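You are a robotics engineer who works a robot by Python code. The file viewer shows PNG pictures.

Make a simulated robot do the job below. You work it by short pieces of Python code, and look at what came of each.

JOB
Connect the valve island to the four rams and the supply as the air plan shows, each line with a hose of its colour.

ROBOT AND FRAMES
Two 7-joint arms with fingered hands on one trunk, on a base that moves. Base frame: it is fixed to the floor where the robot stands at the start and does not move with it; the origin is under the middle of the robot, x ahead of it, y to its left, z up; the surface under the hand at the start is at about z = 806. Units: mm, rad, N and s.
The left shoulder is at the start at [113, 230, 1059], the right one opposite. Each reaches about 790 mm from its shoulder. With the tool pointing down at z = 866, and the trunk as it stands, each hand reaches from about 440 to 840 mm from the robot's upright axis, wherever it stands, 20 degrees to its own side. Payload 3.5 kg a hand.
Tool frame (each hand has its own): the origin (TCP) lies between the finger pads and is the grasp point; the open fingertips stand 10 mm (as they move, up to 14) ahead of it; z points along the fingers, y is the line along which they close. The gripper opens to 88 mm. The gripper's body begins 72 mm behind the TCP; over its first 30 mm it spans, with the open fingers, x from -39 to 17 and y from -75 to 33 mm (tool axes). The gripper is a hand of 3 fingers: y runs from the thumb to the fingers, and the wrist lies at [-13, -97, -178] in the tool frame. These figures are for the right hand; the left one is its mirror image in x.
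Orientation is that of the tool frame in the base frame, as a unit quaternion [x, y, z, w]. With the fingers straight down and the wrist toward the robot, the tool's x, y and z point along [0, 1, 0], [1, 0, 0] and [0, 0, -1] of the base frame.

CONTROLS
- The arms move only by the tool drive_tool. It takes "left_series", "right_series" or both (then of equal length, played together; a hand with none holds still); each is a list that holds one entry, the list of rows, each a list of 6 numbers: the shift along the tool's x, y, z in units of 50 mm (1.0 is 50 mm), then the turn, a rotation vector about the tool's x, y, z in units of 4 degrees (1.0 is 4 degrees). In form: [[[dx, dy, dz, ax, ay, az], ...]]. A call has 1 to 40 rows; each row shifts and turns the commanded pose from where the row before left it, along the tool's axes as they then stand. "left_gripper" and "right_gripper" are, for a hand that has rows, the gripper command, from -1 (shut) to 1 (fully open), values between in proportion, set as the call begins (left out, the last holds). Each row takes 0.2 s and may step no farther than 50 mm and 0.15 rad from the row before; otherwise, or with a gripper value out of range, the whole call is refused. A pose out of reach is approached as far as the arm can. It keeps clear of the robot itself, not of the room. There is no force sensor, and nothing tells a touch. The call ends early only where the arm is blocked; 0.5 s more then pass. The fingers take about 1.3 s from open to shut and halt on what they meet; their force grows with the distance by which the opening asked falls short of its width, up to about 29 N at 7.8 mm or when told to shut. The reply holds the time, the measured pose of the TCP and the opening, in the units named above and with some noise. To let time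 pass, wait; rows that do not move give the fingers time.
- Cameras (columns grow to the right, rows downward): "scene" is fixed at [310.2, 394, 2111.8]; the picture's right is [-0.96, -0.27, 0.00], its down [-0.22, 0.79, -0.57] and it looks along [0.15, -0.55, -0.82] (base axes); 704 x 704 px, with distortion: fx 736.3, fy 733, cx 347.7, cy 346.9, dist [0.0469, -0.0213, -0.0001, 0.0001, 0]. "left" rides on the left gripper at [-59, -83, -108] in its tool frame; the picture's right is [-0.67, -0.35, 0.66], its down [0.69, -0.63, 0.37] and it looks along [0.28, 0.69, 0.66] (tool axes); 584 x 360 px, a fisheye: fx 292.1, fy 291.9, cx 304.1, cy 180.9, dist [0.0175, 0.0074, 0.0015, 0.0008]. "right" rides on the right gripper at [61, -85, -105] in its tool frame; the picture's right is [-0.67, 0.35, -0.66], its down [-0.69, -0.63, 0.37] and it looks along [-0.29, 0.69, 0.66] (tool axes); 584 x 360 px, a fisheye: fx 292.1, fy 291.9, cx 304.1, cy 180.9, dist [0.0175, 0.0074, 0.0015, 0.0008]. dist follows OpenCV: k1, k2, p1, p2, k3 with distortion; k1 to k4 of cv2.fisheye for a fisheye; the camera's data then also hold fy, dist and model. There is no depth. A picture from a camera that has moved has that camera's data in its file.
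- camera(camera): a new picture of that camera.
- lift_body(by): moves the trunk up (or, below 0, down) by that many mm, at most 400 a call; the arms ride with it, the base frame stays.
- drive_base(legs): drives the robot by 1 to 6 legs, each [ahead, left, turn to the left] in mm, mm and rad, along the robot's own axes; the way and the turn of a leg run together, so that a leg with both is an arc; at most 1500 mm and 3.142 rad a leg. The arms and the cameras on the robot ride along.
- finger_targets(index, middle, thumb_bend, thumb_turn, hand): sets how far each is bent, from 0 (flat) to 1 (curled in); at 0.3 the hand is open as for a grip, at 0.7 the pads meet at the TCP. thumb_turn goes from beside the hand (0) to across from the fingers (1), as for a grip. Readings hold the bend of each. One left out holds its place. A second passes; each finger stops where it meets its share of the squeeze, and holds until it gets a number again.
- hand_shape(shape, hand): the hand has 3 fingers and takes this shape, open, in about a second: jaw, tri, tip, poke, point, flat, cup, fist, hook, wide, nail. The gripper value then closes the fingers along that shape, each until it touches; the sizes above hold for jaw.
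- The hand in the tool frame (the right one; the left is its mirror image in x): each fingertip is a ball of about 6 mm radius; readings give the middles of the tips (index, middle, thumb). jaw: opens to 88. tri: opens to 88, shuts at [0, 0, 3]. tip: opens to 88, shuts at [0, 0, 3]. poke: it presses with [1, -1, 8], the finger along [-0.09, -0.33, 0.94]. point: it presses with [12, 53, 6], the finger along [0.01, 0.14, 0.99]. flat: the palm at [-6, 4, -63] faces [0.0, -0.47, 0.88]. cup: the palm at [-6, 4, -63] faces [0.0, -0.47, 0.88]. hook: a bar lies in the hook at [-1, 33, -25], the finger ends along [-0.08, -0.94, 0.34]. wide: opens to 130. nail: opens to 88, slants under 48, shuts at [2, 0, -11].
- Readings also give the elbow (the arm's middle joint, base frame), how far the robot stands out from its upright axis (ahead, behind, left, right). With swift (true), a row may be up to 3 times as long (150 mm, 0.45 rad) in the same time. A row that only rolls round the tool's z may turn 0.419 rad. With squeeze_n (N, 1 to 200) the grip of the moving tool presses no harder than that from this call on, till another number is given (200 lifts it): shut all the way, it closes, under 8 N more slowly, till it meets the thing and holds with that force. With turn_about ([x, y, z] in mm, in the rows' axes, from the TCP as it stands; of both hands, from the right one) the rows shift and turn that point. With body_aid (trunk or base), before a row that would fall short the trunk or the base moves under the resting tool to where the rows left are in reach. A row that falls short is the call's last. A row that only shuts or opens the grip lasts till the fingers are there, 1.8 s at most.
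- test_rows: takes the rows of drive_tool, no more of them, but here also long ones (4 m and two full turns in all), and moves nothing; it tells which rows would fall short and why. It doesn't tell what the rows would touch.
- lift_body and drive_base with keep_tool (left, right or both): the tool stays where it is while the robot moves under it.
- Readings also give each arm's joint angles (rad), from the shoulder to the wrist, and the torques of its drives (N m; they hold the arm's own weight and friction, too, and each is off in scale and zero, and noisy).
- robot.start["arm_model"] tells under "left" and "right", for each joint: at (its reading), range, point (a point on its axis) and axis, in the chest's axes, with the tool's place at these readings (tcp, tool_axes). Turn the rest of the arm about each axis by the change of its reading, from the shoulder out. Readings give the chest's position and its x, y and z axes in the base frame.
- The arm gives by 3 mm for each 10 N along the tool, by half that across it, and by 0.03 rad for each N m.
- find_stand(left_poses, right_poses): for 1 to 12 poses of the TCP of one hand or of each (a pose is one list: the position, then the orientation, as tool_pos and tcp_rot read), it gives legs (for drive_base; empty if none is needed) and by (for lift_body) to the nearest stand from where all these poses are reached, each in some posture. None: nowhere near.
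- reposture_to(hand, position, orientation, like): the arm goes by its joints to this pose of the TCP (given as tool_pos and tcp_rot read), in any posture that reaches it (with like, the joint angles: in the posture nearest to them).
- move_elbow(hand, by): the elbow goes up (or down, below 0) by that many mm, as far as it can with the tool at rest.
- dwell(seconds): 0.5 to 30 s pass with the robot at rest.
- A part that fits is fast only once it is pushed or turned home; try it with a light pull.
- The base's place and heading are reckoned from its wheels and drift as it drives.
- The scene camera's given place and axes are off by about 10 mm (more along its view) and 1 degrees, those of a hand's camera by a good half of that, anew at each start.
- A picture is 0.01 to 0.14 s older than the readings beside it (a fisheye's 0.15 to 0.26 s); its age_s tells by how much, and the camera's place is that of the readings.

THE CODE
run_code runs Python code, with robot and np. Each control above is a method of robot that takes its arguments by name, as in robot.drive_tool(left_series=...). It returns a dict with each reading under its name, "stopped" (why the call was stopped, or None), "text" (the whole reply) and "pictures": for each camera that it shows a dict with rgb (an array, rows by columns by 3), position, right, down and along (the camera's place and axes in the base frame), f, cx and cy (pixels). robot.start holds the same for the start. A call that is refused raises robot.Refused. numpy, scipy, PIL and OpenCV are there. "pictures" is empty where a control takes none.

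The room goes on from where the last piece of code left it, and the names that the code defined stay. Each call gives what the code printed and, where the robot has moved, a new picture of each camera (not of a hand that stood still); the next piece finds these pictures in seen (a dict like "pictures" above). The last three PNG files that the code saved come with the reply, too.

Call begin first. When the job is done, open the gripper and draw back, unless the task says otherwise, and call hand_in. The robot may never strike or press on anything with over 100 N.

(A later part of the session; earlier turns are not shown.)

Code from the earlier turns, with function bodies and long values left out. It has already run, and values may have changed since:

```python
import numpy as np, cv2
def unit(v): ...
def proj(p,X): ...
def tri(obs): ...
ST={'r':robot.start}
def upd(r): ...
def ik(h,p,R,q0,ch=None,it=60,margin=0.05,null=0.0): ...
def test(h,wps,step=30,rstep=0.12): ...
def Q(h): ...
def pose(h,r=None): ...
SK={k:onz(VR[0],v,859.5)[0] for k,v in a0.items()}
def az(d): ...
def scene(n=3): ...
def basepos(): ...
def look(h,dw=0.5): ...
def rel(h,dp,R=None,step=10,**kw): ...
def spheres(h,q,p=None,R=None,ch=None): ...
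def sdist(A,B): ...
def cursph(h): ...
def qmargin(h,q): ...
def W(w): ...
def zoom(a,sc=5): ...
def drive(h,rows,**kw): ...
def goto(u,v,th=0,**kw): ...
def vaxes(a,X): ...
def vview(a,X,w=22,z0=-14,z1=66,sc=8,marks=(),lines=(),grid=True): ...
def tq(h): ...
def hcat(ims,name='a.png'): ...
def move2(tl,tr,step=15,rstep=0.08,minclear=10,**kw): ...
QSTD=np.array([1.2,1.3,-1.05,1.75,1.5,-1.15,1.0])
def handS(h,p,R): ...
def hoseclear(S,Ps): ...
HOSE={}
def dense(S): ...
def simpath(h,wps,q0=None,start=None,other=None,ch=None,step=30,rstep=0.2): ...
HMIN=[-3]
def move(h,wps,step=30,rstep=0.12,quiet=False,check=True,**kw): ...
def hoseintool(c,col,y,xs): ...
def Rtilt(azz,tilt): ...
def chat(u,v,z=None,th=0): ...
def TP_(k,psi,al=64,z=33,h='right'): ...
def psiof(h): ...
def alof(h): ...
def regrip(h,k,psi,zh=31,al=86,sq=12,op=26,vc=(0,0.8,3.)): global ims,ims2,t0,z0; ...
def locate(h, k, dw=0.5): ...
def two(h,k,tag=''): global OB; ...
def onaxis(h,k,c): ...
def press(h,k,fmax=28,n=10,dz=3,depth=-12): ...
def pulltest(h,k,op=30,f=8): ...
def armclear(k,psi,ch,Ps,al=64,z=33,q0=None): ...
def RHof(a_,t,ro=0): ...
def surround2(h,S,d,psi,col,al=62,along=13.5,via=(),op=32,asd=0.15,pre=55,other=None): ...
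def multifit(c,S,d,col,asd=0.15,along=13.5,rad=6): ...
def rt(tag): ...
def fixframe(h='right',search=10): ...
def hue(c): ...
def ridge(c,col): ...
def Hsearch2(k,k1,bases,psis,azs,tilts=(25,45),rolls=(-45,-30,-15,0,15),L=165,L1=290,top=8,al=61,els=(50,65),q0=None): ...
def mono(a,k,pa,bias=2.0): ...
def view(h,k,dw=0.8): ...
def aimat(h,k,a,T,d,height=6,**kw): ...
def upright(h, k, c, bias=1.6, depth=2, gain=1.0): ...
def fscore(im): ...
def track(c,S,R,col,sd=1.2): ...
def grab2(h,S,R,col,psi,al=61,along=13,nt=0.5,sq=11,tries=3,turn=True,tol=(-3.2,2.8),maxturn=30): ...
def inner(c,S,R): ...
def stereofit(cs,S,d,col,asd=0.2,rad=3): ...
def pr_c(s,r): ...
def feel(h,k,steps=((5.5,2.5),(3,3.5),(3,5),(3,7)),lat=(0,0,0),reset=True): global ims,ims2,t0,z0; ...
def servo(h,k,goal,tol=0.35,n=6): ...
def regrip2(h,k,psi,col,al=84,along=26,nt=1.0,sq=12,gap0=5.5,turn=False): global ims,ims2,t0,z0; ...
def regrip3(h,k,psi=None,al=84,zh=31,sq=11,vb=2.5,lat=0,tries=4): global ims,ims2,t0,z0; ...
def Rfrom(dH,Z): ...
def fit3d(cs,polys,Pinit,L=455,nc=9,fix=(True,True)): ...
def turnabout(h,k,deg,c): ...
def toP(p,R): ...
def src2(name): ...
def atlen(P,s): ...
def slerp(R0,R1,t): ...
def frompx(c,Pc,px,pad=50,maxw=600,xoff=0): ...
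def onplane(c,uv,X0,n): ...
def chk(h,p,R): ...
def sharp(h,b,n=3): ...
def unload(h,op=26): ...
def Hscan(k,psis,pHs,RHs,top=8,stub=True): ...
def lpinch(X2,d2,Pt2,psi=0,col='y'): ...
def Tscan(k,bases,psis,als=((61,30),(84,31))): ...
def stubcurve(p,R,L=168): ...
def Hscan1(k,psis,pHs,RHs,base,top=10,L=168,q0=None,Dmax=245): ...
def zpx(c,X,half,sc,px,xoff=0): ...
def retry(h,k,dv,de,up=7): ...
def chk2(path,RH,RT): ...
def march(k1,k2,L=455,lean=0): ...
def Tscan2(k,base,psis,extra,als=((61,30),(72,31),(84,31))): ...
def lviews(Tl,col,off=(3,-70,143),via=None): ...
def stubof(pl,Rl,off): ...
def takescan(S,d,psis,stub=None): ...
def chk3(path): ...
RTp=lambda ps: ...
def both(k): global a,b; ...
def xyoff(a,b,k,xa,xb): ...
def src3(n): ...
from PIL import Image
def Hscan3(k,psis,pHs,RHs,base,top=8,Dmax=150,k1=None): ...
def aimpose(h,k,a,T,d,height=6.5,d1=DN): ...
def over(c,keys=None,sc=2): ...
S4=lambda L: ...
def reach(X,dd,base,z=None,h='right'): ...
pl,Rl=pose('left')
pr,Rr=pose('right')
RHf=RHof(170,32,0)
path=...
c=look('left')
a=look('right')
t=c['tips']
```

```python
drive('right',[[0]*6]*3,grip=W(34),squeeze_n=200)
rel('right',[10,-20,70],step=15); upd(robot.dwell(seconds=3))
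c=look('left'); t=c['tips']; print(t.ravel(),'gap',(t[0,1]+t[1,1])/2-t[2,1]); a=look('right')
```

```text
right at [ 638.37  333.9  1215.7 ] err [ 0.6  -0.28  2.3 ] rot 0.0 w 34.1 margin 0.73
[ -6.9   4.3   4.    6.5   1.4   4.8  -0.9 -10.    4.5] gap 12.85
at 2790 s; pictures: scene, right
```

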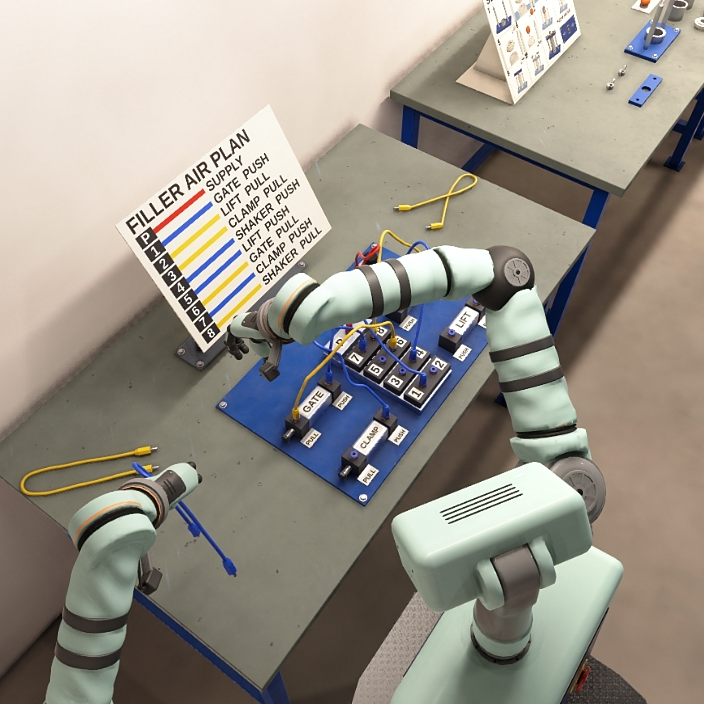

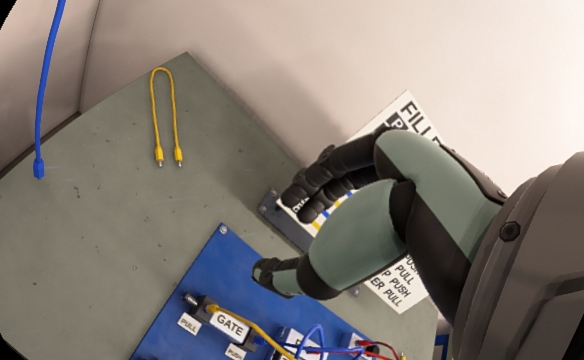

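```python
s=scene(2); pl,Rl=pose('left')
print(proj(c,np.array([pl+[-80,15,-142]])),proj(s,np.array([pl+[-80,15,-142],pl+[10,0,-230]])))
for bs in [(80,60),(60,0),(60,130)]:
    print(bs); Tscan2('5',bs,[0,-15,-30,-45,-60],{})
pHs=[(u,v,z) for u in (560,590,620) for v in (20,50,80) for z in (1100,1120)]
o=Hscan1('5',[-20,-40],pHs,[(150,30,0),(130,30,0),(170,30,0),(110,30,0)],(70,30),top=12)
```

```text
[[520.58 112.76]] [[221.12 565.09]
 [192.37 544.57]]
(80, 60)
5 0  | al61 m0.68 1:-1 6:4 4:-11 | al72 m0.81 1:-2 6:-10 4:-38 | al84 m0.95 1:-5 6:-22 4:-44
5 -15  | al61 m0.61 1:0 6:7 4:12 | al72 m0.72 1:-3 6:-8 4:-11 | al84 m0.87 1:-8 6:-21 4:-38
5 -30  | al61 m0.59 1:1 6:9 | al72 m0.67 1:-4 6:-6 4:13 | al84 m0.78 1:-11 6:-20 4:-18
5 -45  | al61 m0.62 1:1 6:9 | al72 m0.65 1:-6 6:-5 | al84 m0.71 1:-14 7:13 6:-19 4:5
5 -60  | al61 m0.69 1:-5 7:14 6:7 | al72 m0.68 1:-9 7:9 6:-6 | al84 m0.69 1:-18 7:5 6:-17
(60, 0)
5 0  | al61 m0.85 1:-1 6:4 4:-11 | al72 m0.99 1:-2 6:-10 4:-38 | al84 m0.92 1:-5 6:-22 4:-44
5 -15  | al61 m0.80 1:0 6:7 4:12 | al72 m0.91 1:-3 6:-8 4:-11 | al84 m0.99 1:-8 6:-21 4:-38
5 -30  | al61 m0.79 1:1 6:9 | al72 m0.86 1:-4 6:-6 4:13 | al84 m0.97 1:-11 6:-20 4:-18
5 -45  | al61 m0.84 1:1 6:9 | al72 m0.86 1:-6 6:-5 | al84 m0.91 1:-14 7:13 6:-19 4:5
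5 -60  | al61 m0.81 1:-5 7:14 6:7 | al72 m0.88 1:-9 7:9 6:-6 | al84 m0.90 1:-18 7:5 6:-17
(60, 130)
5 0  | al61 m0.72 1:-1 6:4 4:-11 | al72 m0.86 1:-2 6:-10 4:-38 | al84 m0.84 1:-5 6:-22 4:-45
5 -15  | al61 m0.63 1:0 6:7 4:12 | al72 m0.75 1:-3 6:-8 4:-11 | al84 m0.92 1:-8 6:-21 4:-38
5 -30  | al61 m0.58 1:1 6:9 | al72 m0.68 1:-4 6:-6 4:13 | al84 m0.81 1:-11 6:-20 4:-18
5 -45  | al61 m0.58 1:1 6:9 | al72 m0.64 1:-6 6:-5 | al84 m0.73 1:-14 7:13 6:-19 4:5
5 -60  | al61 m0.63 1:-5 7:14 6:7 | al72 m0.64 1:-9 7:9 6:-6 | al84 m0.68 1:-18 7:5 6:-17
7.08 -20 [ 560.   80. 1120.] (150, 30, 0) m 0.54 other 70 79 hose 55 stubT 91 stubenv 40 env 247 D 243 [460. 221.]
7.07 -20 [ 560.   80. 1120.] (170, 30, 0) m 0.59 other 67 72 hose 59 stubT 74 stubenv 52 env 247 D 243 [456. 198.]
7.07 -20 [ 560.   80. 1100.] (150, 30, 0) m 0.58 other 59 72 hose 39 stubT 86 stubenv 28 env 227 D 224 [451. 223.]
7.07 -20 [ 590.   80. 1120.] (170, 30, 0) m 0.72 other 80 71 hose 46 stubT 63 stubenv 33 env 247 D 239 [465. 177.]
7.06 -20 [ 560.   80. 1100.] (170, 30, 0) m 0.56 other 56 64 hose 44 stubT 72 stubenv 42 env 227 D 224 [447. 199.]
7.06 -40 [ 590.   80. 1120.] (170, 30, 0) m 0.72 other 66 60 hose 46 stubT 42 stubenv 33 env 247 D 239 [465. 177.]
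7.05 -20 [ 590.   50. 1120.] (150, 30, 0) m 0.59 other 60 50 hose 51 stubT 52 stubenv 35 env 247 D 232 [484. 202.]
7.05 -20 [ 560.   50. 1120.] (130, 30, 0) m 0.31 other 50 57 hose 59 stubT 74 stubenv 31 env 247 D 236 [491. 240.]
7.05 -20 [ 590.   50. 1120.] (170, 30, 0) m 0.74 other 61 45 hose 51 stubT 36 stubenv 43 env 247 D 232 [484. 189.]
7.03 -40 [ 560.   80. 1120.] (170, 30, 0) m 0.59 other 49 55 hose 59 stubT 43 stubenv 52 env 247 D 243 [456. 198.]
7.02 -20 [ 620.   80. 1120.] (170, 30, 0) m 0.82 other 96 76 hose 47 stubT 41 stubenv 24 env 247 D 239 [475. 154.]
7.02 -40 [ 620.   80. 1120.] (170, 30, 0) m 0.82 other 87 71 hose 47 stubT 41 stubenv 24 env 247 D 239 [475. 154.]
at 2790 s; pictures: none, as the robot has not moved
```

```python
pH=np.array([640,560,1190.]); RH_=RHof(122,30,0); offS=az(122)*84+[0,0,-138]
pr,Rr=pose('right')
wr=[(np.array([570,330,1160.]),slerp(Rr,RTp(0),0.55)),(np.array([530,410,1030.]),RTp(0)),(np.array([560,520,960.]),RTp(0))]
chk3([(pH,RH_,*w) for w in wr]+[(pH,RH_,(645,560,945),RTp(0))]); print(simpath('left',[(pH,RH_)]),simpath('right',wr))
```

```text
[ 640.  560. 1190.] [ 570.  330. 1160.] e 23 0 m 0.05 0.36 other 166 (398, '6') (204, '6') D 241 stub 193
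[ 640.  560. 1190.] [ 530.  410. 1030.] e 23 0 m 0.05 0.20 other 164 (398, '6') (165, '6') D 236 stub 183
[ 640.  560. 1190.] [560. 520. 960.] e 23 0 m 0.05 0.50 other 124 (398, '6') (109, '6') D 233 stub 75
[ 640.  560. 1190.] [645. 560. 945.] e 23 0 m 0.05 0.92 other 61 (398, '6') (111, '6') D 230 stub 31
{'err': 37.07, 'margin': 0.03, 'env': 331.74, 'other': 124.83, 'hose': 390.33, 'q': array([ 1.53,  0.58, -0.29,  1.07,  2.83, -2.57, -0.69])} {'err': 0.0, 'margin': 0.2, 'env': 164.7, 'other': 100.15, 'hose': 109.26, 'q': array([ 1.45,  0.71, -1.25,  2.02,  1.22, -1.08,  0.31])}
at 2790 s; pictures: none, as the robot has not moved
```

```python
for pH in [(620,470,1190),(640,430,1190),(620,540,1190)]:
  pH=np.array(pH,float)
  for azH in (130,145,160,230):
    RH_=RHof(azH,30,0); q,e,er=ik('left',pH,RH_,Q('left'),it=80,null=0.2)
    if e>2 or qmargin('left',q)<0.15: continue
    SL=spheres('left',q,pH,RH_); st=stubof(pH,RH_,az(azH)*84+[0,0,-138]); s_=''
    for psi in (-50,-30,0,20,35):
        R_=RTp(psi); p_=pH+[8,0,-245]; q2,e2,_=ik('right',p_,R_,QSTD,it=80,null=0.2); S_=spheres('right',q2,p_,R_)
        s_+=' | %d m%.2f o%.0f st%.0f h%.0f'%(psi,qmargin('right',q2) if e2<2 else -1,sdist(SL,S_),hoseclear(dense(S_),[st]),hoseclear(dense(S_),list(HOSE.values())))
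    print(pH,azH,'m %.2f'%qmargin('left',q),s_)
```

```text
[ 620.  470. 1190.] 130 m 0.26  | -50 m0.68 o61 st14 h115 | -30 m0.62 o58 st35 h103 | 0 m0.69 o59 st33 h85 | 20 m0.83 o64 st36 h70 | 35 m0.82 o69 st42 h65
[ 620.  470. 1190.] 145 m 0.49  | -50 m0.68 o64 st-3 h115 | -30 m0.62 o60 st22 h103 | 0 m0.69 o59 st36 h85 | 20 m0.83 o62 st34 h70 | 35 m0.82 o66 st37 h65
[ 620.  470. 1190.] 160 m 0.70  | -50 m0.68 o69 st-20 h115 | -30 m0.62 o63 st5 h103 | 0 m0.69 o60 st38 h85 | 20 m0.83 o61 st35 h70 | 35 m0.82 o63 st35 h65
[ 620.  470. 1190.] 230 m 0.82  | -50 m0.68 o62 st16 h115 | -30 m0.62 o68 st-11 h103 | 0 m0.69 o77 st-36 h85 | 20 m0.83 o72 st-13 h70 | 35 m0.82 o68 st5 h65
[ 640.  430. 1190.] 130 m 0.38  | -50 m0.67 o61 st14 h106 | -30 m0.63 o58 st35 h92 | 0 m0.72 o59 st33 h76 | 20 m0.89 o64 st36 h61 | 35 m0.76 o69 st42 h52
[ 640.  430. 1190.] 145 m 0.59  | -50 m0.67 o64 st-3 h106 | -30 m0.63 o60 st22 h92 | 0 m0.72 o59 st36 h76 | 20 m0.89 o62 st34 h61 | 35 m0.76 o66 st37 h52
[ 640.  430. 1190.] 160 m 0.78  | -50 m0.67 o69 st-20 h106 | -30 m0.63 o63 st5 h92 | 0 m0.72 o60 st38 h76 | 20 m0.89 o61 st35 h61 | 35 m0.76 o63 st35 h52
[ 640.  430. 1190.] 230 m 0.90  | -50 m0.67 o62 st16 h106 | -30 m0.63 o68 st-11 h92 | 0 m0.72 o77 st-36 h76 | 20 m0.89 o72 st-13 h61 | 35 m0.76 o68 st5 h52
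[ 620.  540. 1190.] 145 m 0.35  | -50 m0.76 o64 st-3 h147 | -30 m0.80 o60 st22 h119 | 0 m0.82 o59 st36 h104 | 20 m0.95 o62 st34 h94 | 35 m0.86 o66 st37 h93
[ 620.  540. 1190.] 160 m 0.56  | -50 m0.76 o69 st-20 h147 | -30 m0.80 o63 st5 h119 | 0 m0.82 o60 st38 h104 | 20 m0.95 o61 st35 h94 | 35 m0.86 o63 st35 h93
[ 620.  540. 1190.] 230 m 0.66  | -50 m0.76 o62 st16 h147 | -30 m0.80 o68 st-11 h119 | 0 m0.82 o77 st-36 h104 | 20 m0.95 o72 st-13 h94 | 35 m0.86 o68 st5 h93
at 2790 s; pictures: none, as the robot has not moved
```

```python
pH=np.array([630,490,1190.]); RH_=RHof(145,30,0); offS=az(145)*84+[0,0,-138]
wr=[(np.array([590,300,1160.]),slerp(Rr,RTp(10),0.55)),(np.array([550,370,1020.]),RTp(10)),(np.array([560,470,945.]),RTp(10))]
print(simpath('right',wr)); chk3([(pH,RH_,*w) for w in wr])
move('right',wr[:2],step=20,rstep=0.1)
move('left',[(pH,RH_)],step=7,rstep=0.04)
move('right',wr[2:],step=15); upd(robot.dwell(seconds=2))
a=look('right'); b=look('left'); s=scene(2); t=b['tips']; print('gap',(t[0,1]+t[1,1])/2-t[2,1])
Image.fromarray(np.vstack([cv2.resize(x['rgb'],None,fx=2,fy=2,interpolation=cv2.INTER_CUBIC) for x in (a,b)])).save('b.png')
```

```text
{'err': 0.0, 'margin': 0.31, 'env': 149.7, 'other': 133.33, 'hose': 99.27, 'q': array([ 1.32,  0.88, -1.19,  2.05,  1.4 , -0.93, -0.15])}
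[ 630.  490. 1190.] [ 590.  300. 1160.] e 0 0 m 0.46 0.45 other 112 (336, '6') (172, '7') D 195 stub 147
[ 630.  490. 1190.] [ 550.  370. 1020.] e 0 0 m 0.46 0.31 other 140 (336, '6') (151, '6') D 212 stub 122
[ 630.  490. 1190.] [560. 470. 945.] e 0 0 m 0.46 0.46 other 107 (336, '6') (100, '6') D 241 stub 33
right at [ 549.95  368.24 1017.8 ] err [-0.05 -1.76 -2.2 ] rot 0.3 w 34.1 margin 0.30
left at [ 628.83  489.89 1188.4 ] err [-1.17 -0.11 -1.6 ] rot 0.2 w 0.4 margin 0.45
right at [560.55 472.4  945.3 ] err [0.55 2.4  0.3 ] rot 0.3 w 34.1 margin 0.46
gap 13.95
at 2803 s; pictures: scene, right, left, b.png
```

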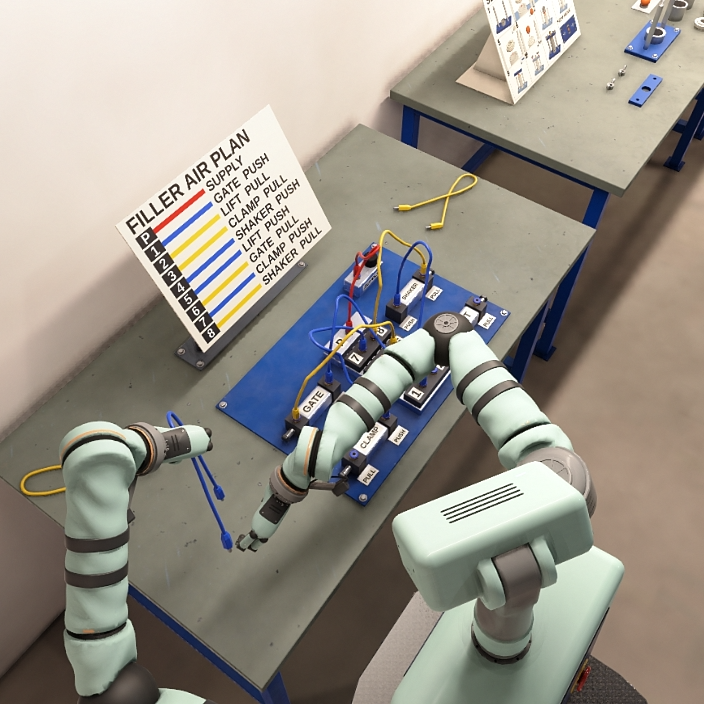

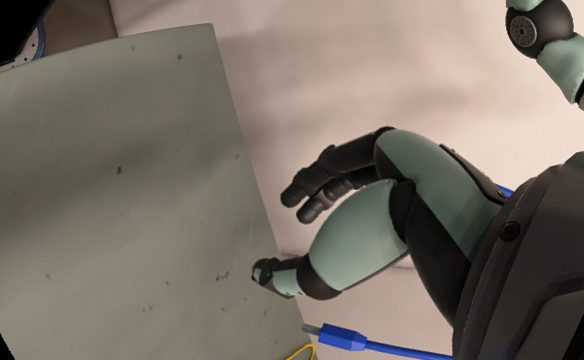

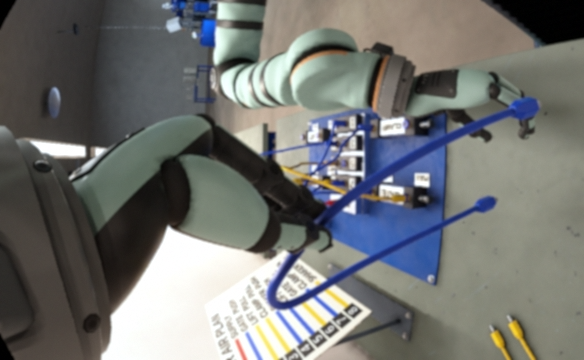

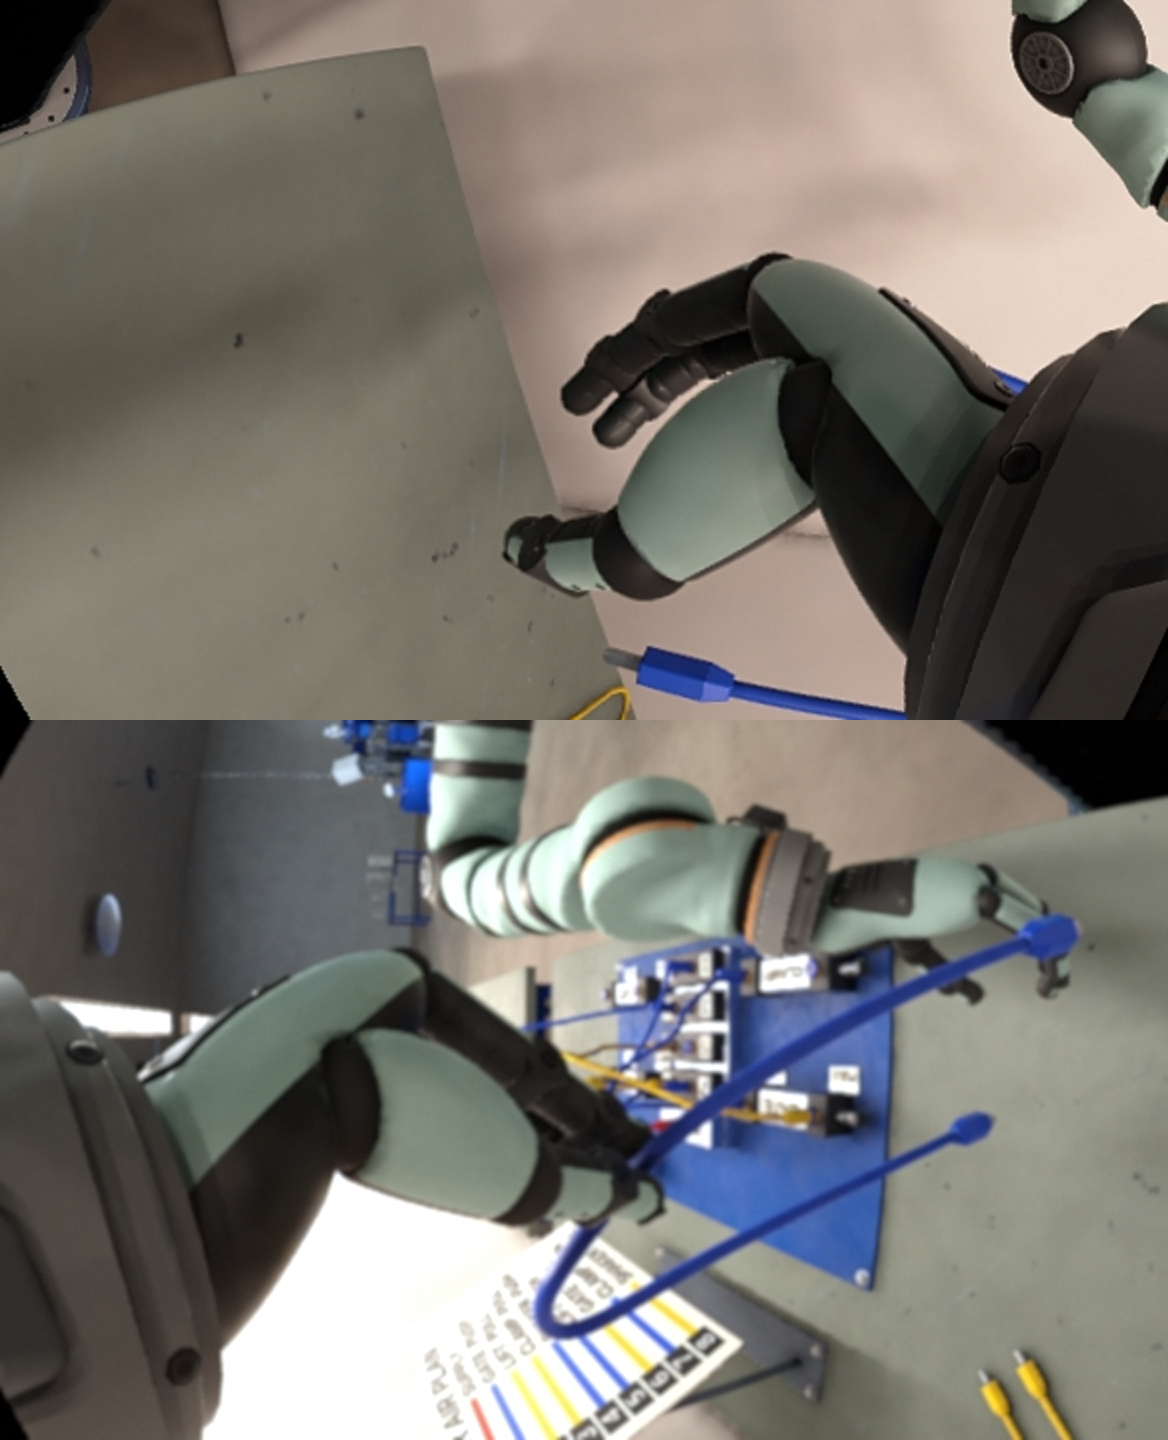

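```python
Tt,e=tri([(a,(732/2,688/2)),(b,(953/2,(1137-720)/2)),(s,(217.5,485))]); print(Tt,e)
Tn,e=tri([(a,(610/2,656/2)),(b,(992/2,(1118-720)/2))]); print(Tn,e,unit(Tn-Tt),np.linalg.norm(Tn-Tt))
Ts,e=tri([(b,(1025/2,(942-720)/2)),(s,(224,532))]); print(Ts,e); pl,Rl=pose('left'); offS=Ts-pl; print(offS,Tt-pl)
d=unit(Tn-Tt); S=Tt+30*d
takescan(S,d,[-10,0,10,25],stubof(pl,Rl,offS))
```

```text
[642.31 462.82 985.65] [-0.26  0.2  -1.71 -0.16 -1.53  2.51]
[636.8  463.18 943.28] [-0.26 -1.04 -1.51  0.89] [-0.13  0.01 -0.99] 42.72305133402182
[ 557.65  529.09 1044.34] [-0.86  0.38 -0.34  1.76]
[ -71.18   39.2  -144.46] [  13.48  -27.07 -203.15]
-10 e 0.0 m 0.76 other 42 stub 56 hoses 101 env 159
0 e 0.0 m 0.81 other 51 stub 54 hoses 93 env 160
10 e 0.0 m 0.88 other 61 stub 53 hoses 80 env 159
25 e 0.0 m 0.74 other 74 stub 55 hoses 62 env 158
at 2803 s; pictures: none, as the robot has not moved
```

```python
S,R=surround2('right',S,d,5,'b',pre=50)[:2]
```

```text
plug [638.19 464.24 955.13] [-0.16 -0.04 -0.99] n,y,along [-4.1   2.12  2.81] d tool [ 0.5  -0.04  0.87] rms 0.14 [97] roll 52 [93, 15, 93, 93, 93]
at 2806 s; pictures: scene, right, a.png
```

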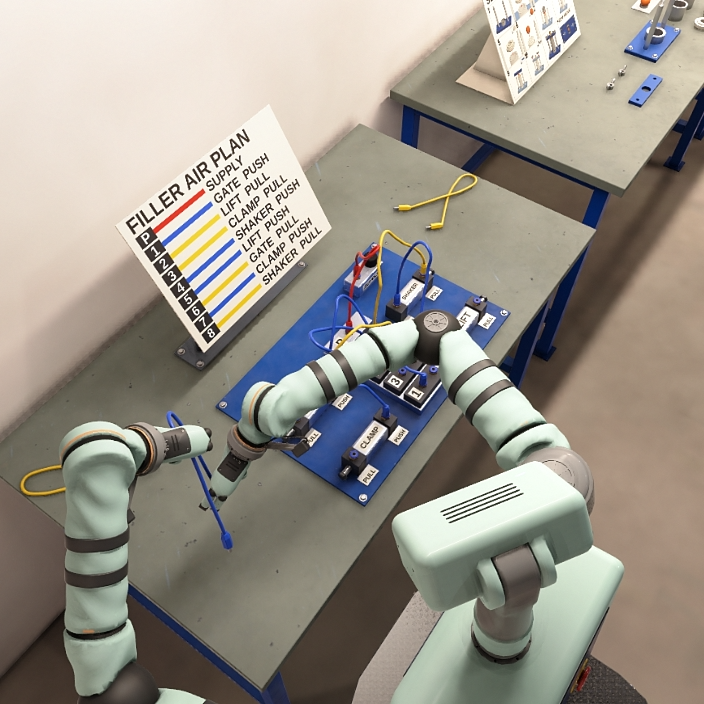

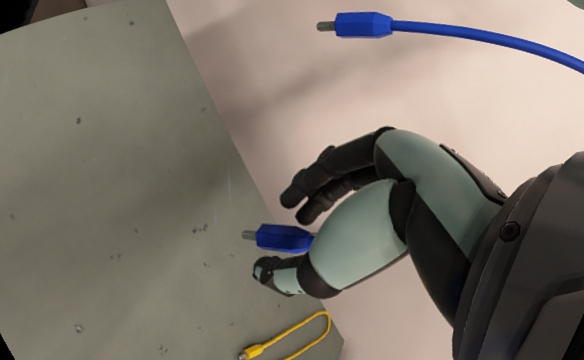

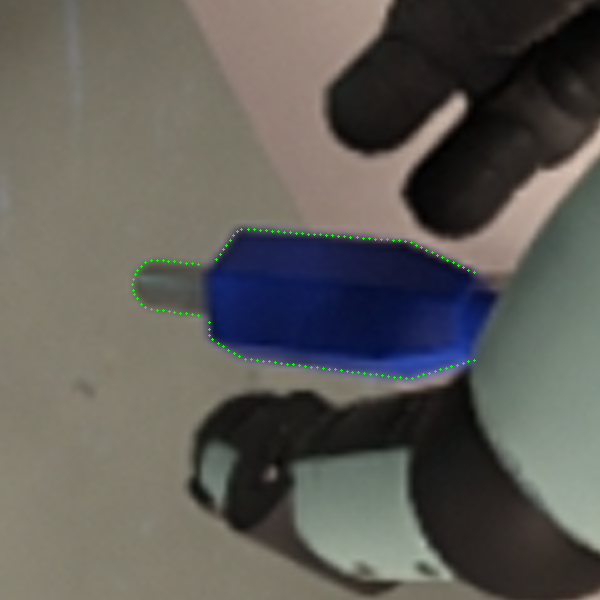

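```python
r_=grab2('right',S,R,'b',5,nt=0.95,tol=(-1.5,2.5),rmax=0.32)
```

```text
turn -22
 n,y,along [ 1.   -0.11 -0.35] rms 0.14 [127] d [ 0.47 -0.01  0.88] roll 31
closed [  7.7   9.    2.9  -7.5   5.9   2.5  -0.5 -10.9   1.4] diff 3.1
fit [637.52 463.33 954.85] [-0.14 -0.04 -0.99] rms 0.16 [101] roll 31 [(111, 0.0, 31), (80, -10.9, 9)]
 n,y,along [ 1.28 -0.38 -0.55] rms 0.15 [123] d [ 0.47 -0.01  0.88] roll 31
 n,y,along [ 0.75 -0.15  0.05] rms 0.13 [117] d [ 0.47 -0.01  0.88] roll 31
closed [  8.8   6.9   3.9  -6.4   8.5   3.3  -1.2 -13.2   1.3] diff -1.6
fit [637.84 463.76 954.36] [-0.13 -0.04 -0.99] rms 0.16 [100] roll 32 [(110, 0.0, 32), (79, -11.2, 10)]
 n,y,along [0.23 0.09 0.38] rms 0.14 [122] d [ 0.47 -0.01  0.88] roll 31
 n,y,along [ 0.3  -0.   -0.12] rms 0.15 [123] d [ 0.47 -0.01  0.88] roll 32
 n,y,along [1.2  0.79 0.57] rms 0.14 [127] d [ 0.47 -0.01  0.88] roll 32
closed [  8.6  10.2   3.2  -8.2   6.1   2.3  -0.6 -10.9   2.9] diff 4.1
fit [637.54 462.82 955.34] [-0.14 -0.04 -0.99] rms 0.14 [100] roll 30 [(110, 0.0, 30), (81, -10.6, 11)]
Traceback (most recent call last):
  File "code525", line 1, in <module>
    r_=grab2('right',S,R,'b',5,nt=0.95,tol=(-1.5,2.5),rmax=0.32)
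Halt: not balanced
at 2830 s; pictures: scene, right, a.png
```

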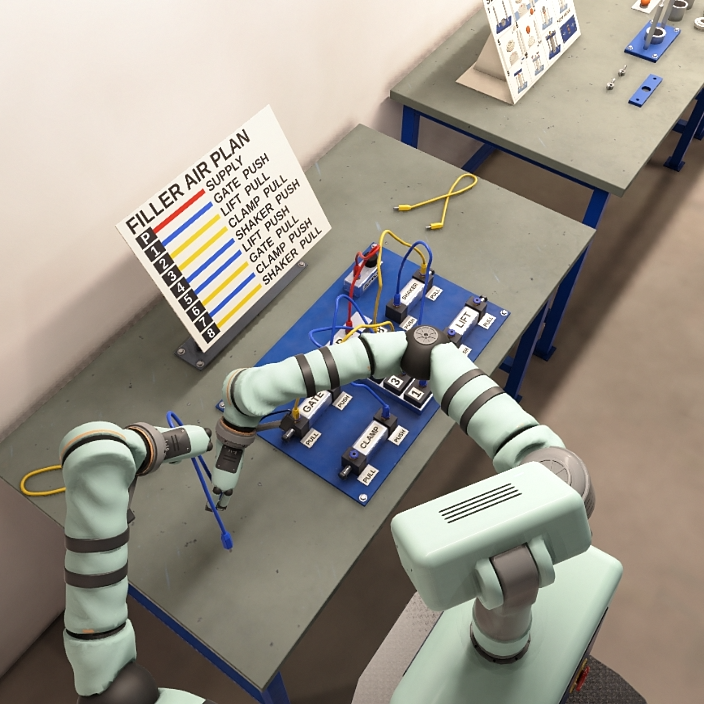

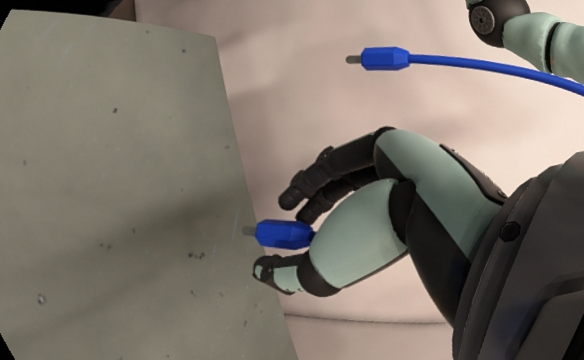

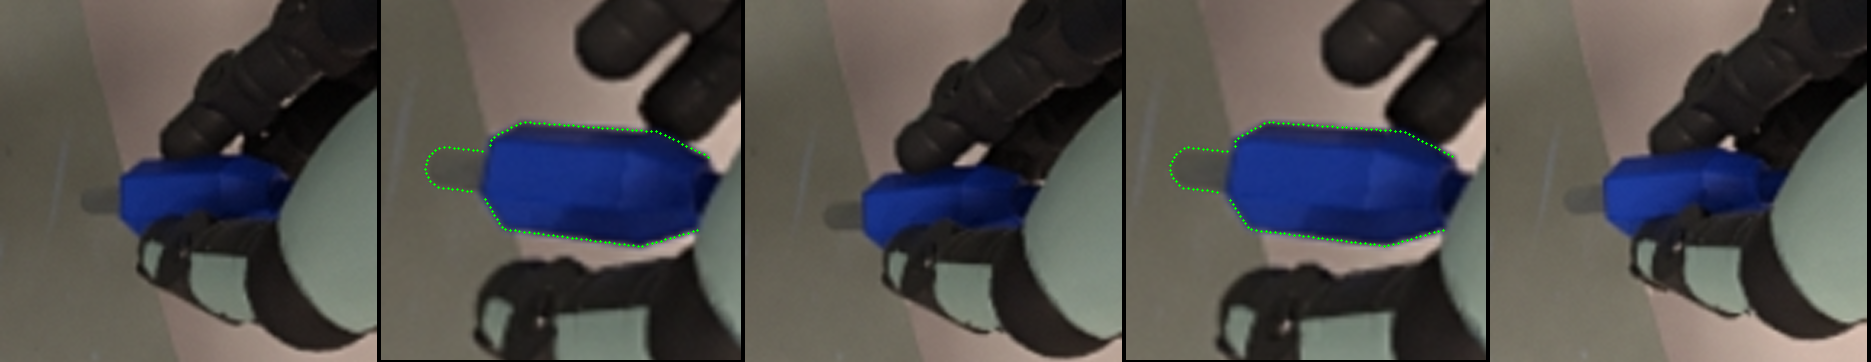

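```python
a=look('right'); r2=stereofit([a],np.array([637.6,463.3,955.0]),unit(np.array([-0.14,-0.04,-0.99])),'b'); S,R=r2[:2]
Rr=pose('right')[1]; ps_=np.degrees(np.arctan2(-Rr[1,0],-Rr[0,0])); print(ps_)
r_=grab2('right',S,R,'b',ps_,nt=0.75,tol=(-2.2,2.6),rmax=0.32)
```

```text
fit [637.61 462.9  955.34] [-0.14 -0.04 -0.99] rms 0.12 [100] roll 30 [(112, 0.0, 30), (82, -11.2, 11)]
25.487478771802852
 n,y,along [-1.06 -0.1  -0.08] rms 0.19 [127] d [0.47 0.01 0.88] roll 31
 n,y,along [0.93 0.34 0.56] rms 0.14 [127] d [0.48 0.01 0.88] roll 32
closed [ 7.9  9.7  2.5 -7.   8.5  3.   0.2 -9.7  3.2] diff 1.2
firm [ 7.9 10.1  4.4 -7.5  7.7  3.5 -0.5 -9.6  1.7]
at 2838 s; pictures: scene, right, a.png
```

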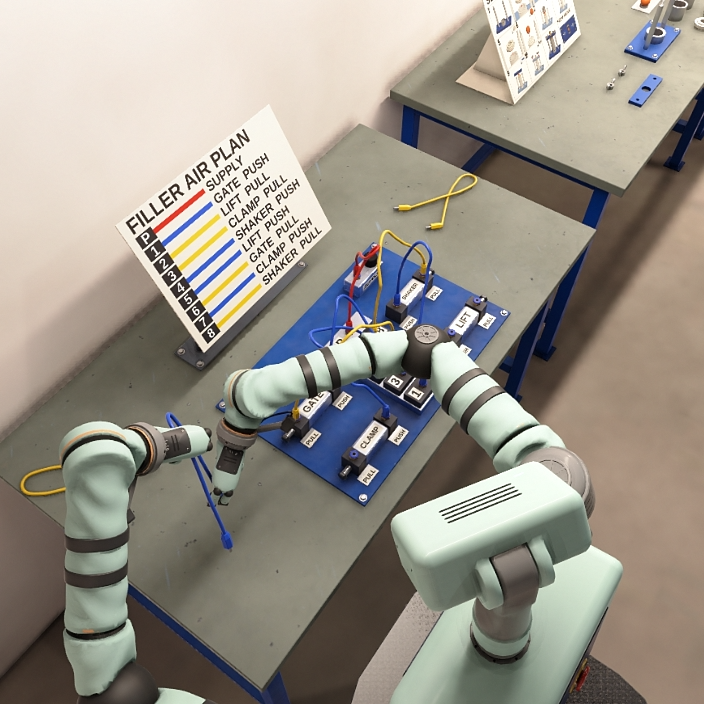

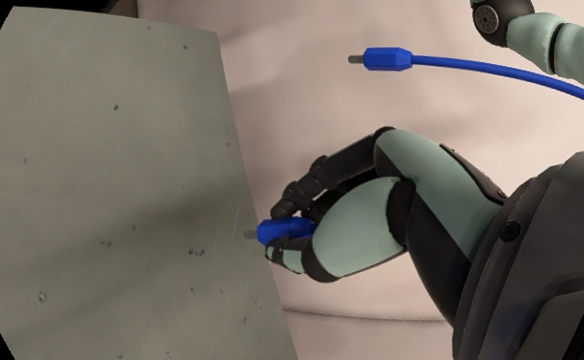

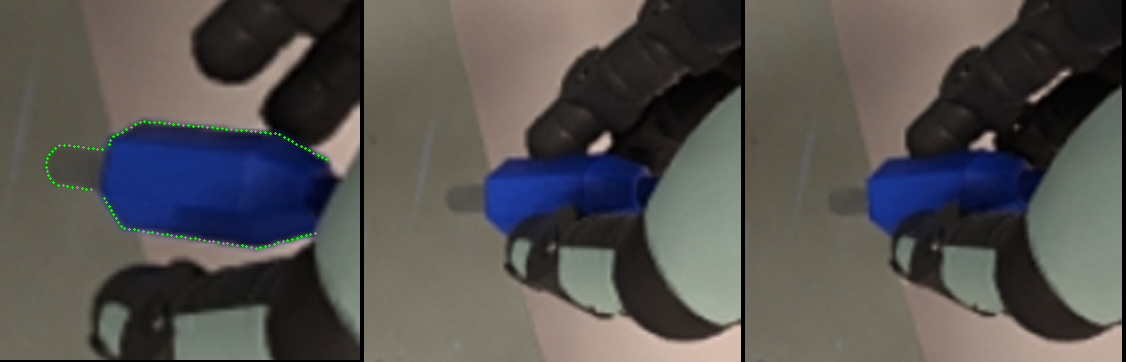

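```python
bp=basepos()[0]; print(bp); RH_=RHof(160,30,0)
pHc=np.array([bp[0]+520,bp[1]+62,1215.]); pTc=np.array([bp[0]+535,bp[1]+12,1000.])
offS=az(157)*81+[0,0,-144]
chk3([(pHc,RH_,pTc,RTp(-15)),(pHc,RH_,pTc,RTp(-25))])
move2((pHc,RH_),(pTc,RTp(-20)),step=8,rstep=0.05)
a=look('right'); b=look('left'); print(a['tips'].ravel(),b['tips'].ravel())
# clearance along the drive
for v in (400,300,200,120,60,0):
    sh=np.array([-15-bp[0],v-bp[1],0]); f=lambda S_:min([(round(hoseclear(dense(S_+np.r_[sh,0]),[P])),kk) for kk,P in HOSE.items()])
    print(v,f(cursph('left')),f(cursph('right')))
```

```text
[103.61 477.06]
[ 623.61  539.06 1215.  ] [ 639.  489. 1000.] e 0 0 m 0.52 0.68 other 64 (388, '6') (135, '6') D 207 stub 66
[ 623.61  539.06 1215.  ] [ 639.  489. 1000.] e 0 0 m 0.52 0.68 other 58 (388, '6') (131, '6') D 207 stub 57
move2 clear 60 179 [-0.54  0.63  2.5 ] [ 0.24 -1.22 -1.1 ]
[ 6.4 10.6  3.  -7.5  7.7  3.5 -0.1 -9.1  2.7] [ -6.9   4.3   4.    6.5   1.4   4.8  -1.8 -10.2   4.8]
400 (356, '6') (211, '6')
300 (280, '6') (150, '7')
200 (217, '6') (76, '7')
120 (185, '6') (51, '7')
60 (173, '6') (68, '7')
0 (169, '6') (68, '6')
at 2843 s; pictures: scene, right, left
```

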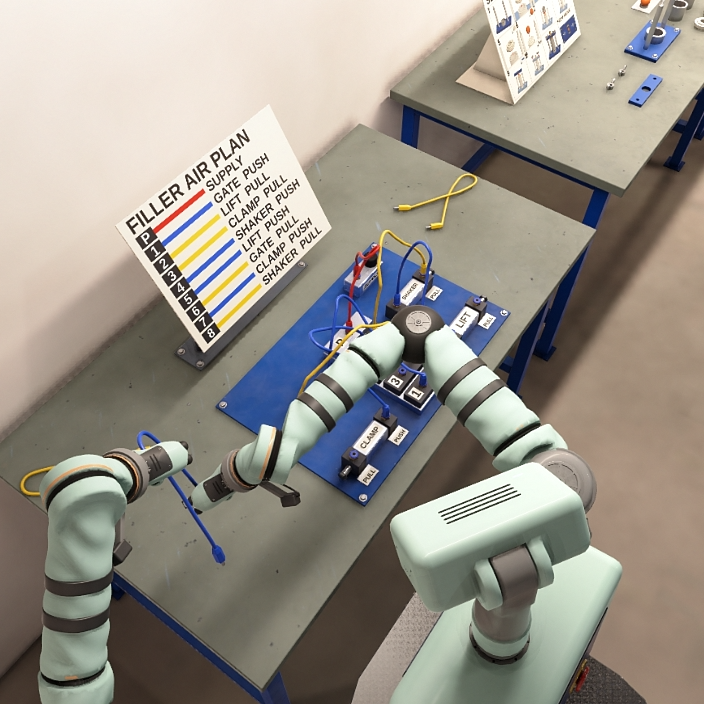

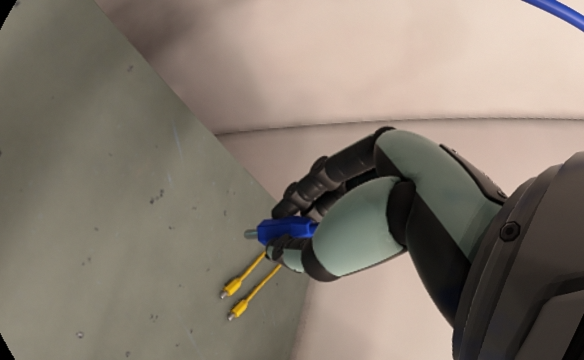

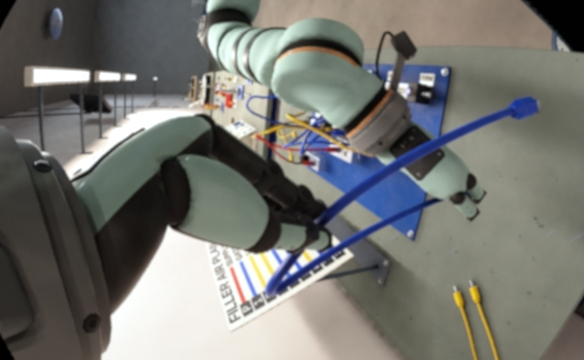

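```python
goto(-20,477); goto(-20,-12)
a=look('right'); b=look('left'); print(a['tips'].ravel(),b['tips'].ravel(),pose('left')[0],pose('right')[0])
_=fixframe('right'); print(basepos(),pose('left')[0],pose('right')[0])
```

```text
base (array([-19.46, 473.09]), np.float64(0.1449977518455689)) None
base (array([-19.84, -16.17]), np.float64(0.03040619281940416)) None
[ 6.4 10.6  3.  -7.5  7.7  3.5 -0.3 -8.3  2.5] [ -6.9   4.3   4.    6.5   1.4   4.8  -1.8 -10.2   4.8] [ 500.59   54.81 1217.2 ] [514.66   4.68 998.4 ]
right refine [('2', 0.92), ('3', 0.92), ('5', 0.9), ('Cl', 0.76)] [-2.6   1.42  0.08] 0.21
frame moved by [-2.6   1.42  0.  ]
(array([-22.42, -14.52]), np.float64(0.08770197233248654)) [ 498.02   56.14 1217.2 ] [512.     5.97 998.4 ]
at 2850 s; pictures: scene, right, left
```

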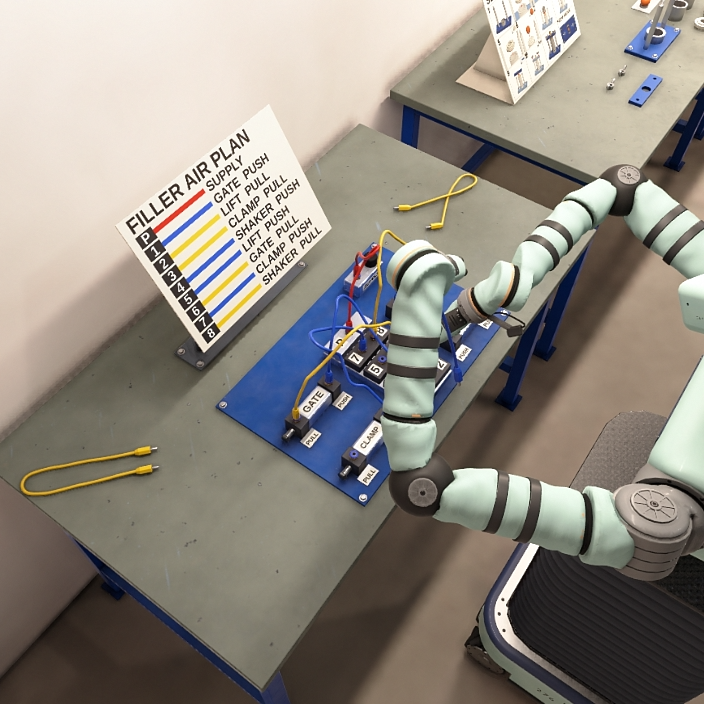

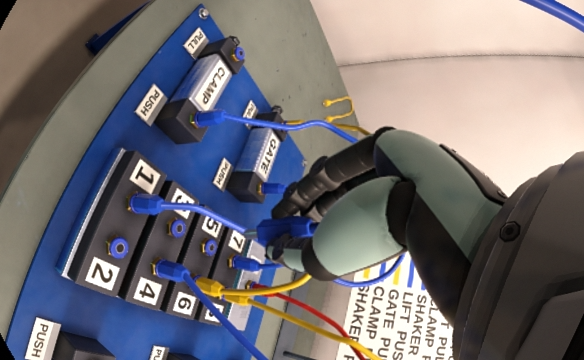

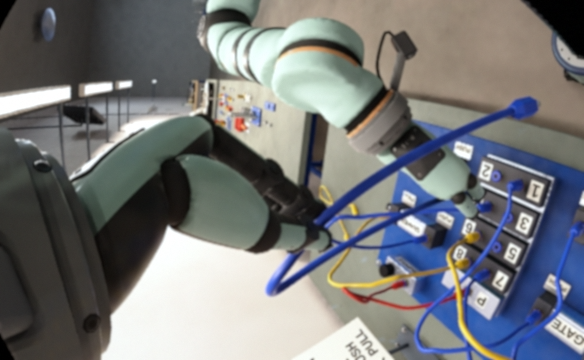

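```python
goto(50,0,keep_tool='both')
_=fixframe('right')
k='5'; RT=RTp(-28)
path=[((520,58,1180),RH_,(545,-2,965),RT),((545,62,1145),RH_,(578,0,928),RT),((560,64,1130),RH_,TP_(k,-28,61,47)[0],RT)]
chk3(path); print(np.linalg.norm(np.array([560,64,1130])-SK[k]-[0,0,30]))
```

```text
base (array([48.97,  1.77]), np.float64(0.31688509038481605)) None
right refine [('2', 0.91), ('3', 0.92), ('5', 0.9), ('Cl', 0.76)] [-0.4   0.18 -1.21] 0.16
frame moved by [-0.4   0.18  0.  ]
[ 520.   58. 1180.] [545.  -2. 965.] e 0 0 m 0.59 0.49 other 56 (130, '6') (35, '1') D 210 stub 64
[ 545.   62. 1145.] [578.   0. 928.] e 0 0 m 0.66 0.64 other 55 (87, '6') (-5, '1') D 214 stub 67
[ 560.   64. 1130.] [605.  12. 911.] e 0 0 m 0.68 0.80 other 45 (66, '6') (7, '1') D 215 stub 58
248.4905945523271
at 2853 s; pictures: scene
```

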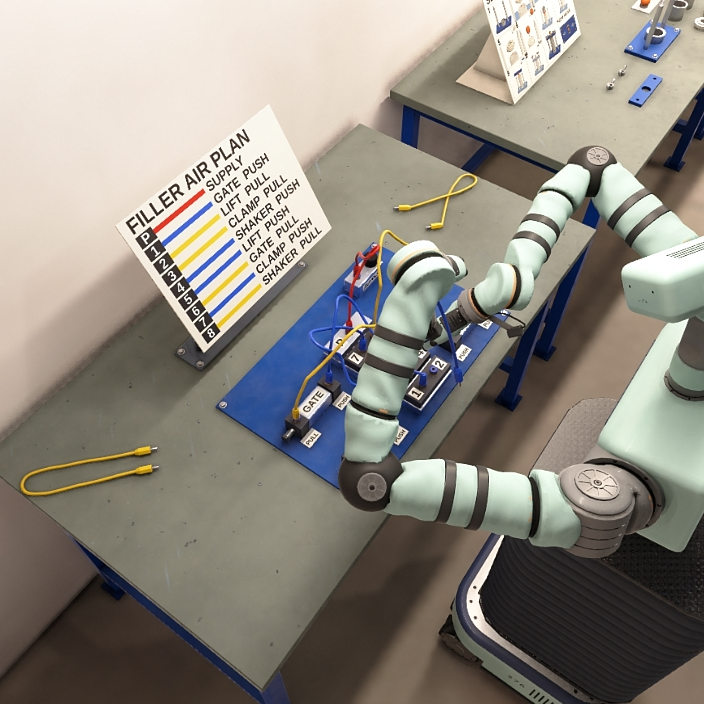

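```python
pHs=[(u,v,z) for u in (530,550,570,590) for v in (60,80,100) for z in (1070,1085,1100)]
o=Hscan1('5',[-30],pHs,[(150,30,0),(165,30,0),(180,30,0),(165,30,15),(165,42,0)],(49,2),top=12,Dmax=222)
```

```text
7.08 -30 [ 550.  100. 1085.] (165, 30, 15) m 0.57 other 59 81 hose 42 stubT 79 stubenv 35 env 210 D 220 [457. 244.]
7.08 -30 [ 550.  100. 1085.] (150, 30, 0) m 0.52 other 53 78 hose 41 stubT 84 stubenv 32 env 214 D 220 [430. 228.]
7.07 -30 [ 550.  100. 1085.] (165, 30, 0) m 0.61 other 50 72 hose 46 stubT 79 stubenv 35 env 214 D 220 [426. 206.]
7.07 -30 [ 550.  100. 1085.] (180, 30, 0) m 0.50 other 51 68 hose 50 stubT 69 stubenv 36 env 214 D 220 [425. 183.]
7.07 -30 [ 570.  100. 1085.] (180, 30, 0) m 0.58 other 60 68 hose 32 stubT 65 stubenv 25 env 214 D 216 [433. 170.]
7.05 -30 [ 530.  100. 1070.] (165, 30, 15) m 0.60 other 49 82 hose 59 stubT 75 stubenv 40 env 194 D 213 [443. 259.]
7.02 -30 [ 550.  100. 1070.] (165, 30, 15) m 0.59 other 53 78 hose 39 stubT 77 stubenv 23 env 195 D 207 [448. 244.]
6.98 -30 [ 590.   80. 1100.] (180, 30, 0) m 0.69 other 65 56 hose 28 stubT 42 stubenv 35 env 227 D 220 [459. 167.]
6.98 -30 [ 590.   60. 1100.] (165, 30, 0) m 0.78 other 50 40 hose 29 stubT 39 stubenv 36 env 227 D 215 [468. 190.]
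6.97 -30 [ 550.  100. 1070.] (180, 30, 0) m 0.48 other 45 65 hose 45 stubT 68 stubenv 25 env 199 D 207 [417. 184.]
6.96 -30 [ 570.   80. 1085.] (180, 30, 0) m 0.59 other 45 48 hose 30 stubT 46 stubenv 32 env 212 D 208 [443. 181.]
6.95 -30 [ 530.  100. 1070.] (150, 30, 0) m 0.55 other 44 81 hose 56 stubT 75 stubenv 34 env 199 D 213 [419. 245.]
at 2853 s; pictures: none, as the robot has not moved
```

```python
RH_=RHof(165,30,10); HMIN[0]=-40
path=[((515,72,1170),slerp(pose('left')[1],RH_,0.5),(545,-4,965),RT),((530,85,1120),RH_,(578,-2,928),RT),((540,94,1092),RH_,TP_(k,-28,61,47)[0],RT)]
chk3(path)
for w in path[:2]: move2((np.array(w[0],float),w[1]),(np.array(w[2],float),w[3]),step=7,rstep=0.05)
a=view('right',k); i0=a['rgb'].copy(); print(a['tips'].ravel())
w=path[2]; move2((np.array(w[0],float),w[1]),(np.array(w[2],float),w[3]),step=5,rstep=0.05)
a=view('right',k); b=view('left',k); print(a['fp'],a['tips'].ravel(),a.get('used'),b.get('used'),vaxes(a,SK[k]),vaxes(b,SK[k]))
hcat([vview(a,SK[k],z1=70,z0=-10,w=20,sc=9),vview(sharp('left',b,2),SK[k],z1=70,z0=-10,w=20,sc=9)])
```

```text
[ 515.   72. 1170.] [545.  -4. 965.] e 0 0 m 0.59 0.48 other 62 (123, '6') (36, '1') D 207 stub 77
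[ 530.   85. 1120.] [578.  -2. 928.] e 0 0 m 0.63 0.64 other 60 (75, '6') (-3, '1') D 203 stub 83
[ 540.   94. 1092.] [605.  12. 911.] e 0 0 m 0.65 0.80 other 47 (54, '6') (7, '1') D 196 stub 74
move2 clear 61 109 [ 0.65 -0.15  0.1 ] [-0.53 -0.28 -1.1 ]
move2 clear 60 72 [-0.65 -1.47  1.1 ] [ 0.33 -0.41 -0.7 ]
[ 6.4 10.6  3.  -7.5  7.7  3.5 -1.3 -9.2  2.3]
move2 clear 47 55 [-0.46  0.02 -0.5 ] [0.18 1.66 0.85]
[604.54  11.18 911.65] [ 7.9 10.3  3.5 -7.2  6.8  3.3 -1.3 -9.2  2.3] ['2', '3'] ['3'] (array([ 0.16, -0.99,  0.  ]), array([0.99, 0.16, 0.  ])) (array([-0.84, -0.54, -0.  ]), array([ 0.54, -0.84,  0.  ]))
at 2864 s; pictures: scene, right, left, a.png
```

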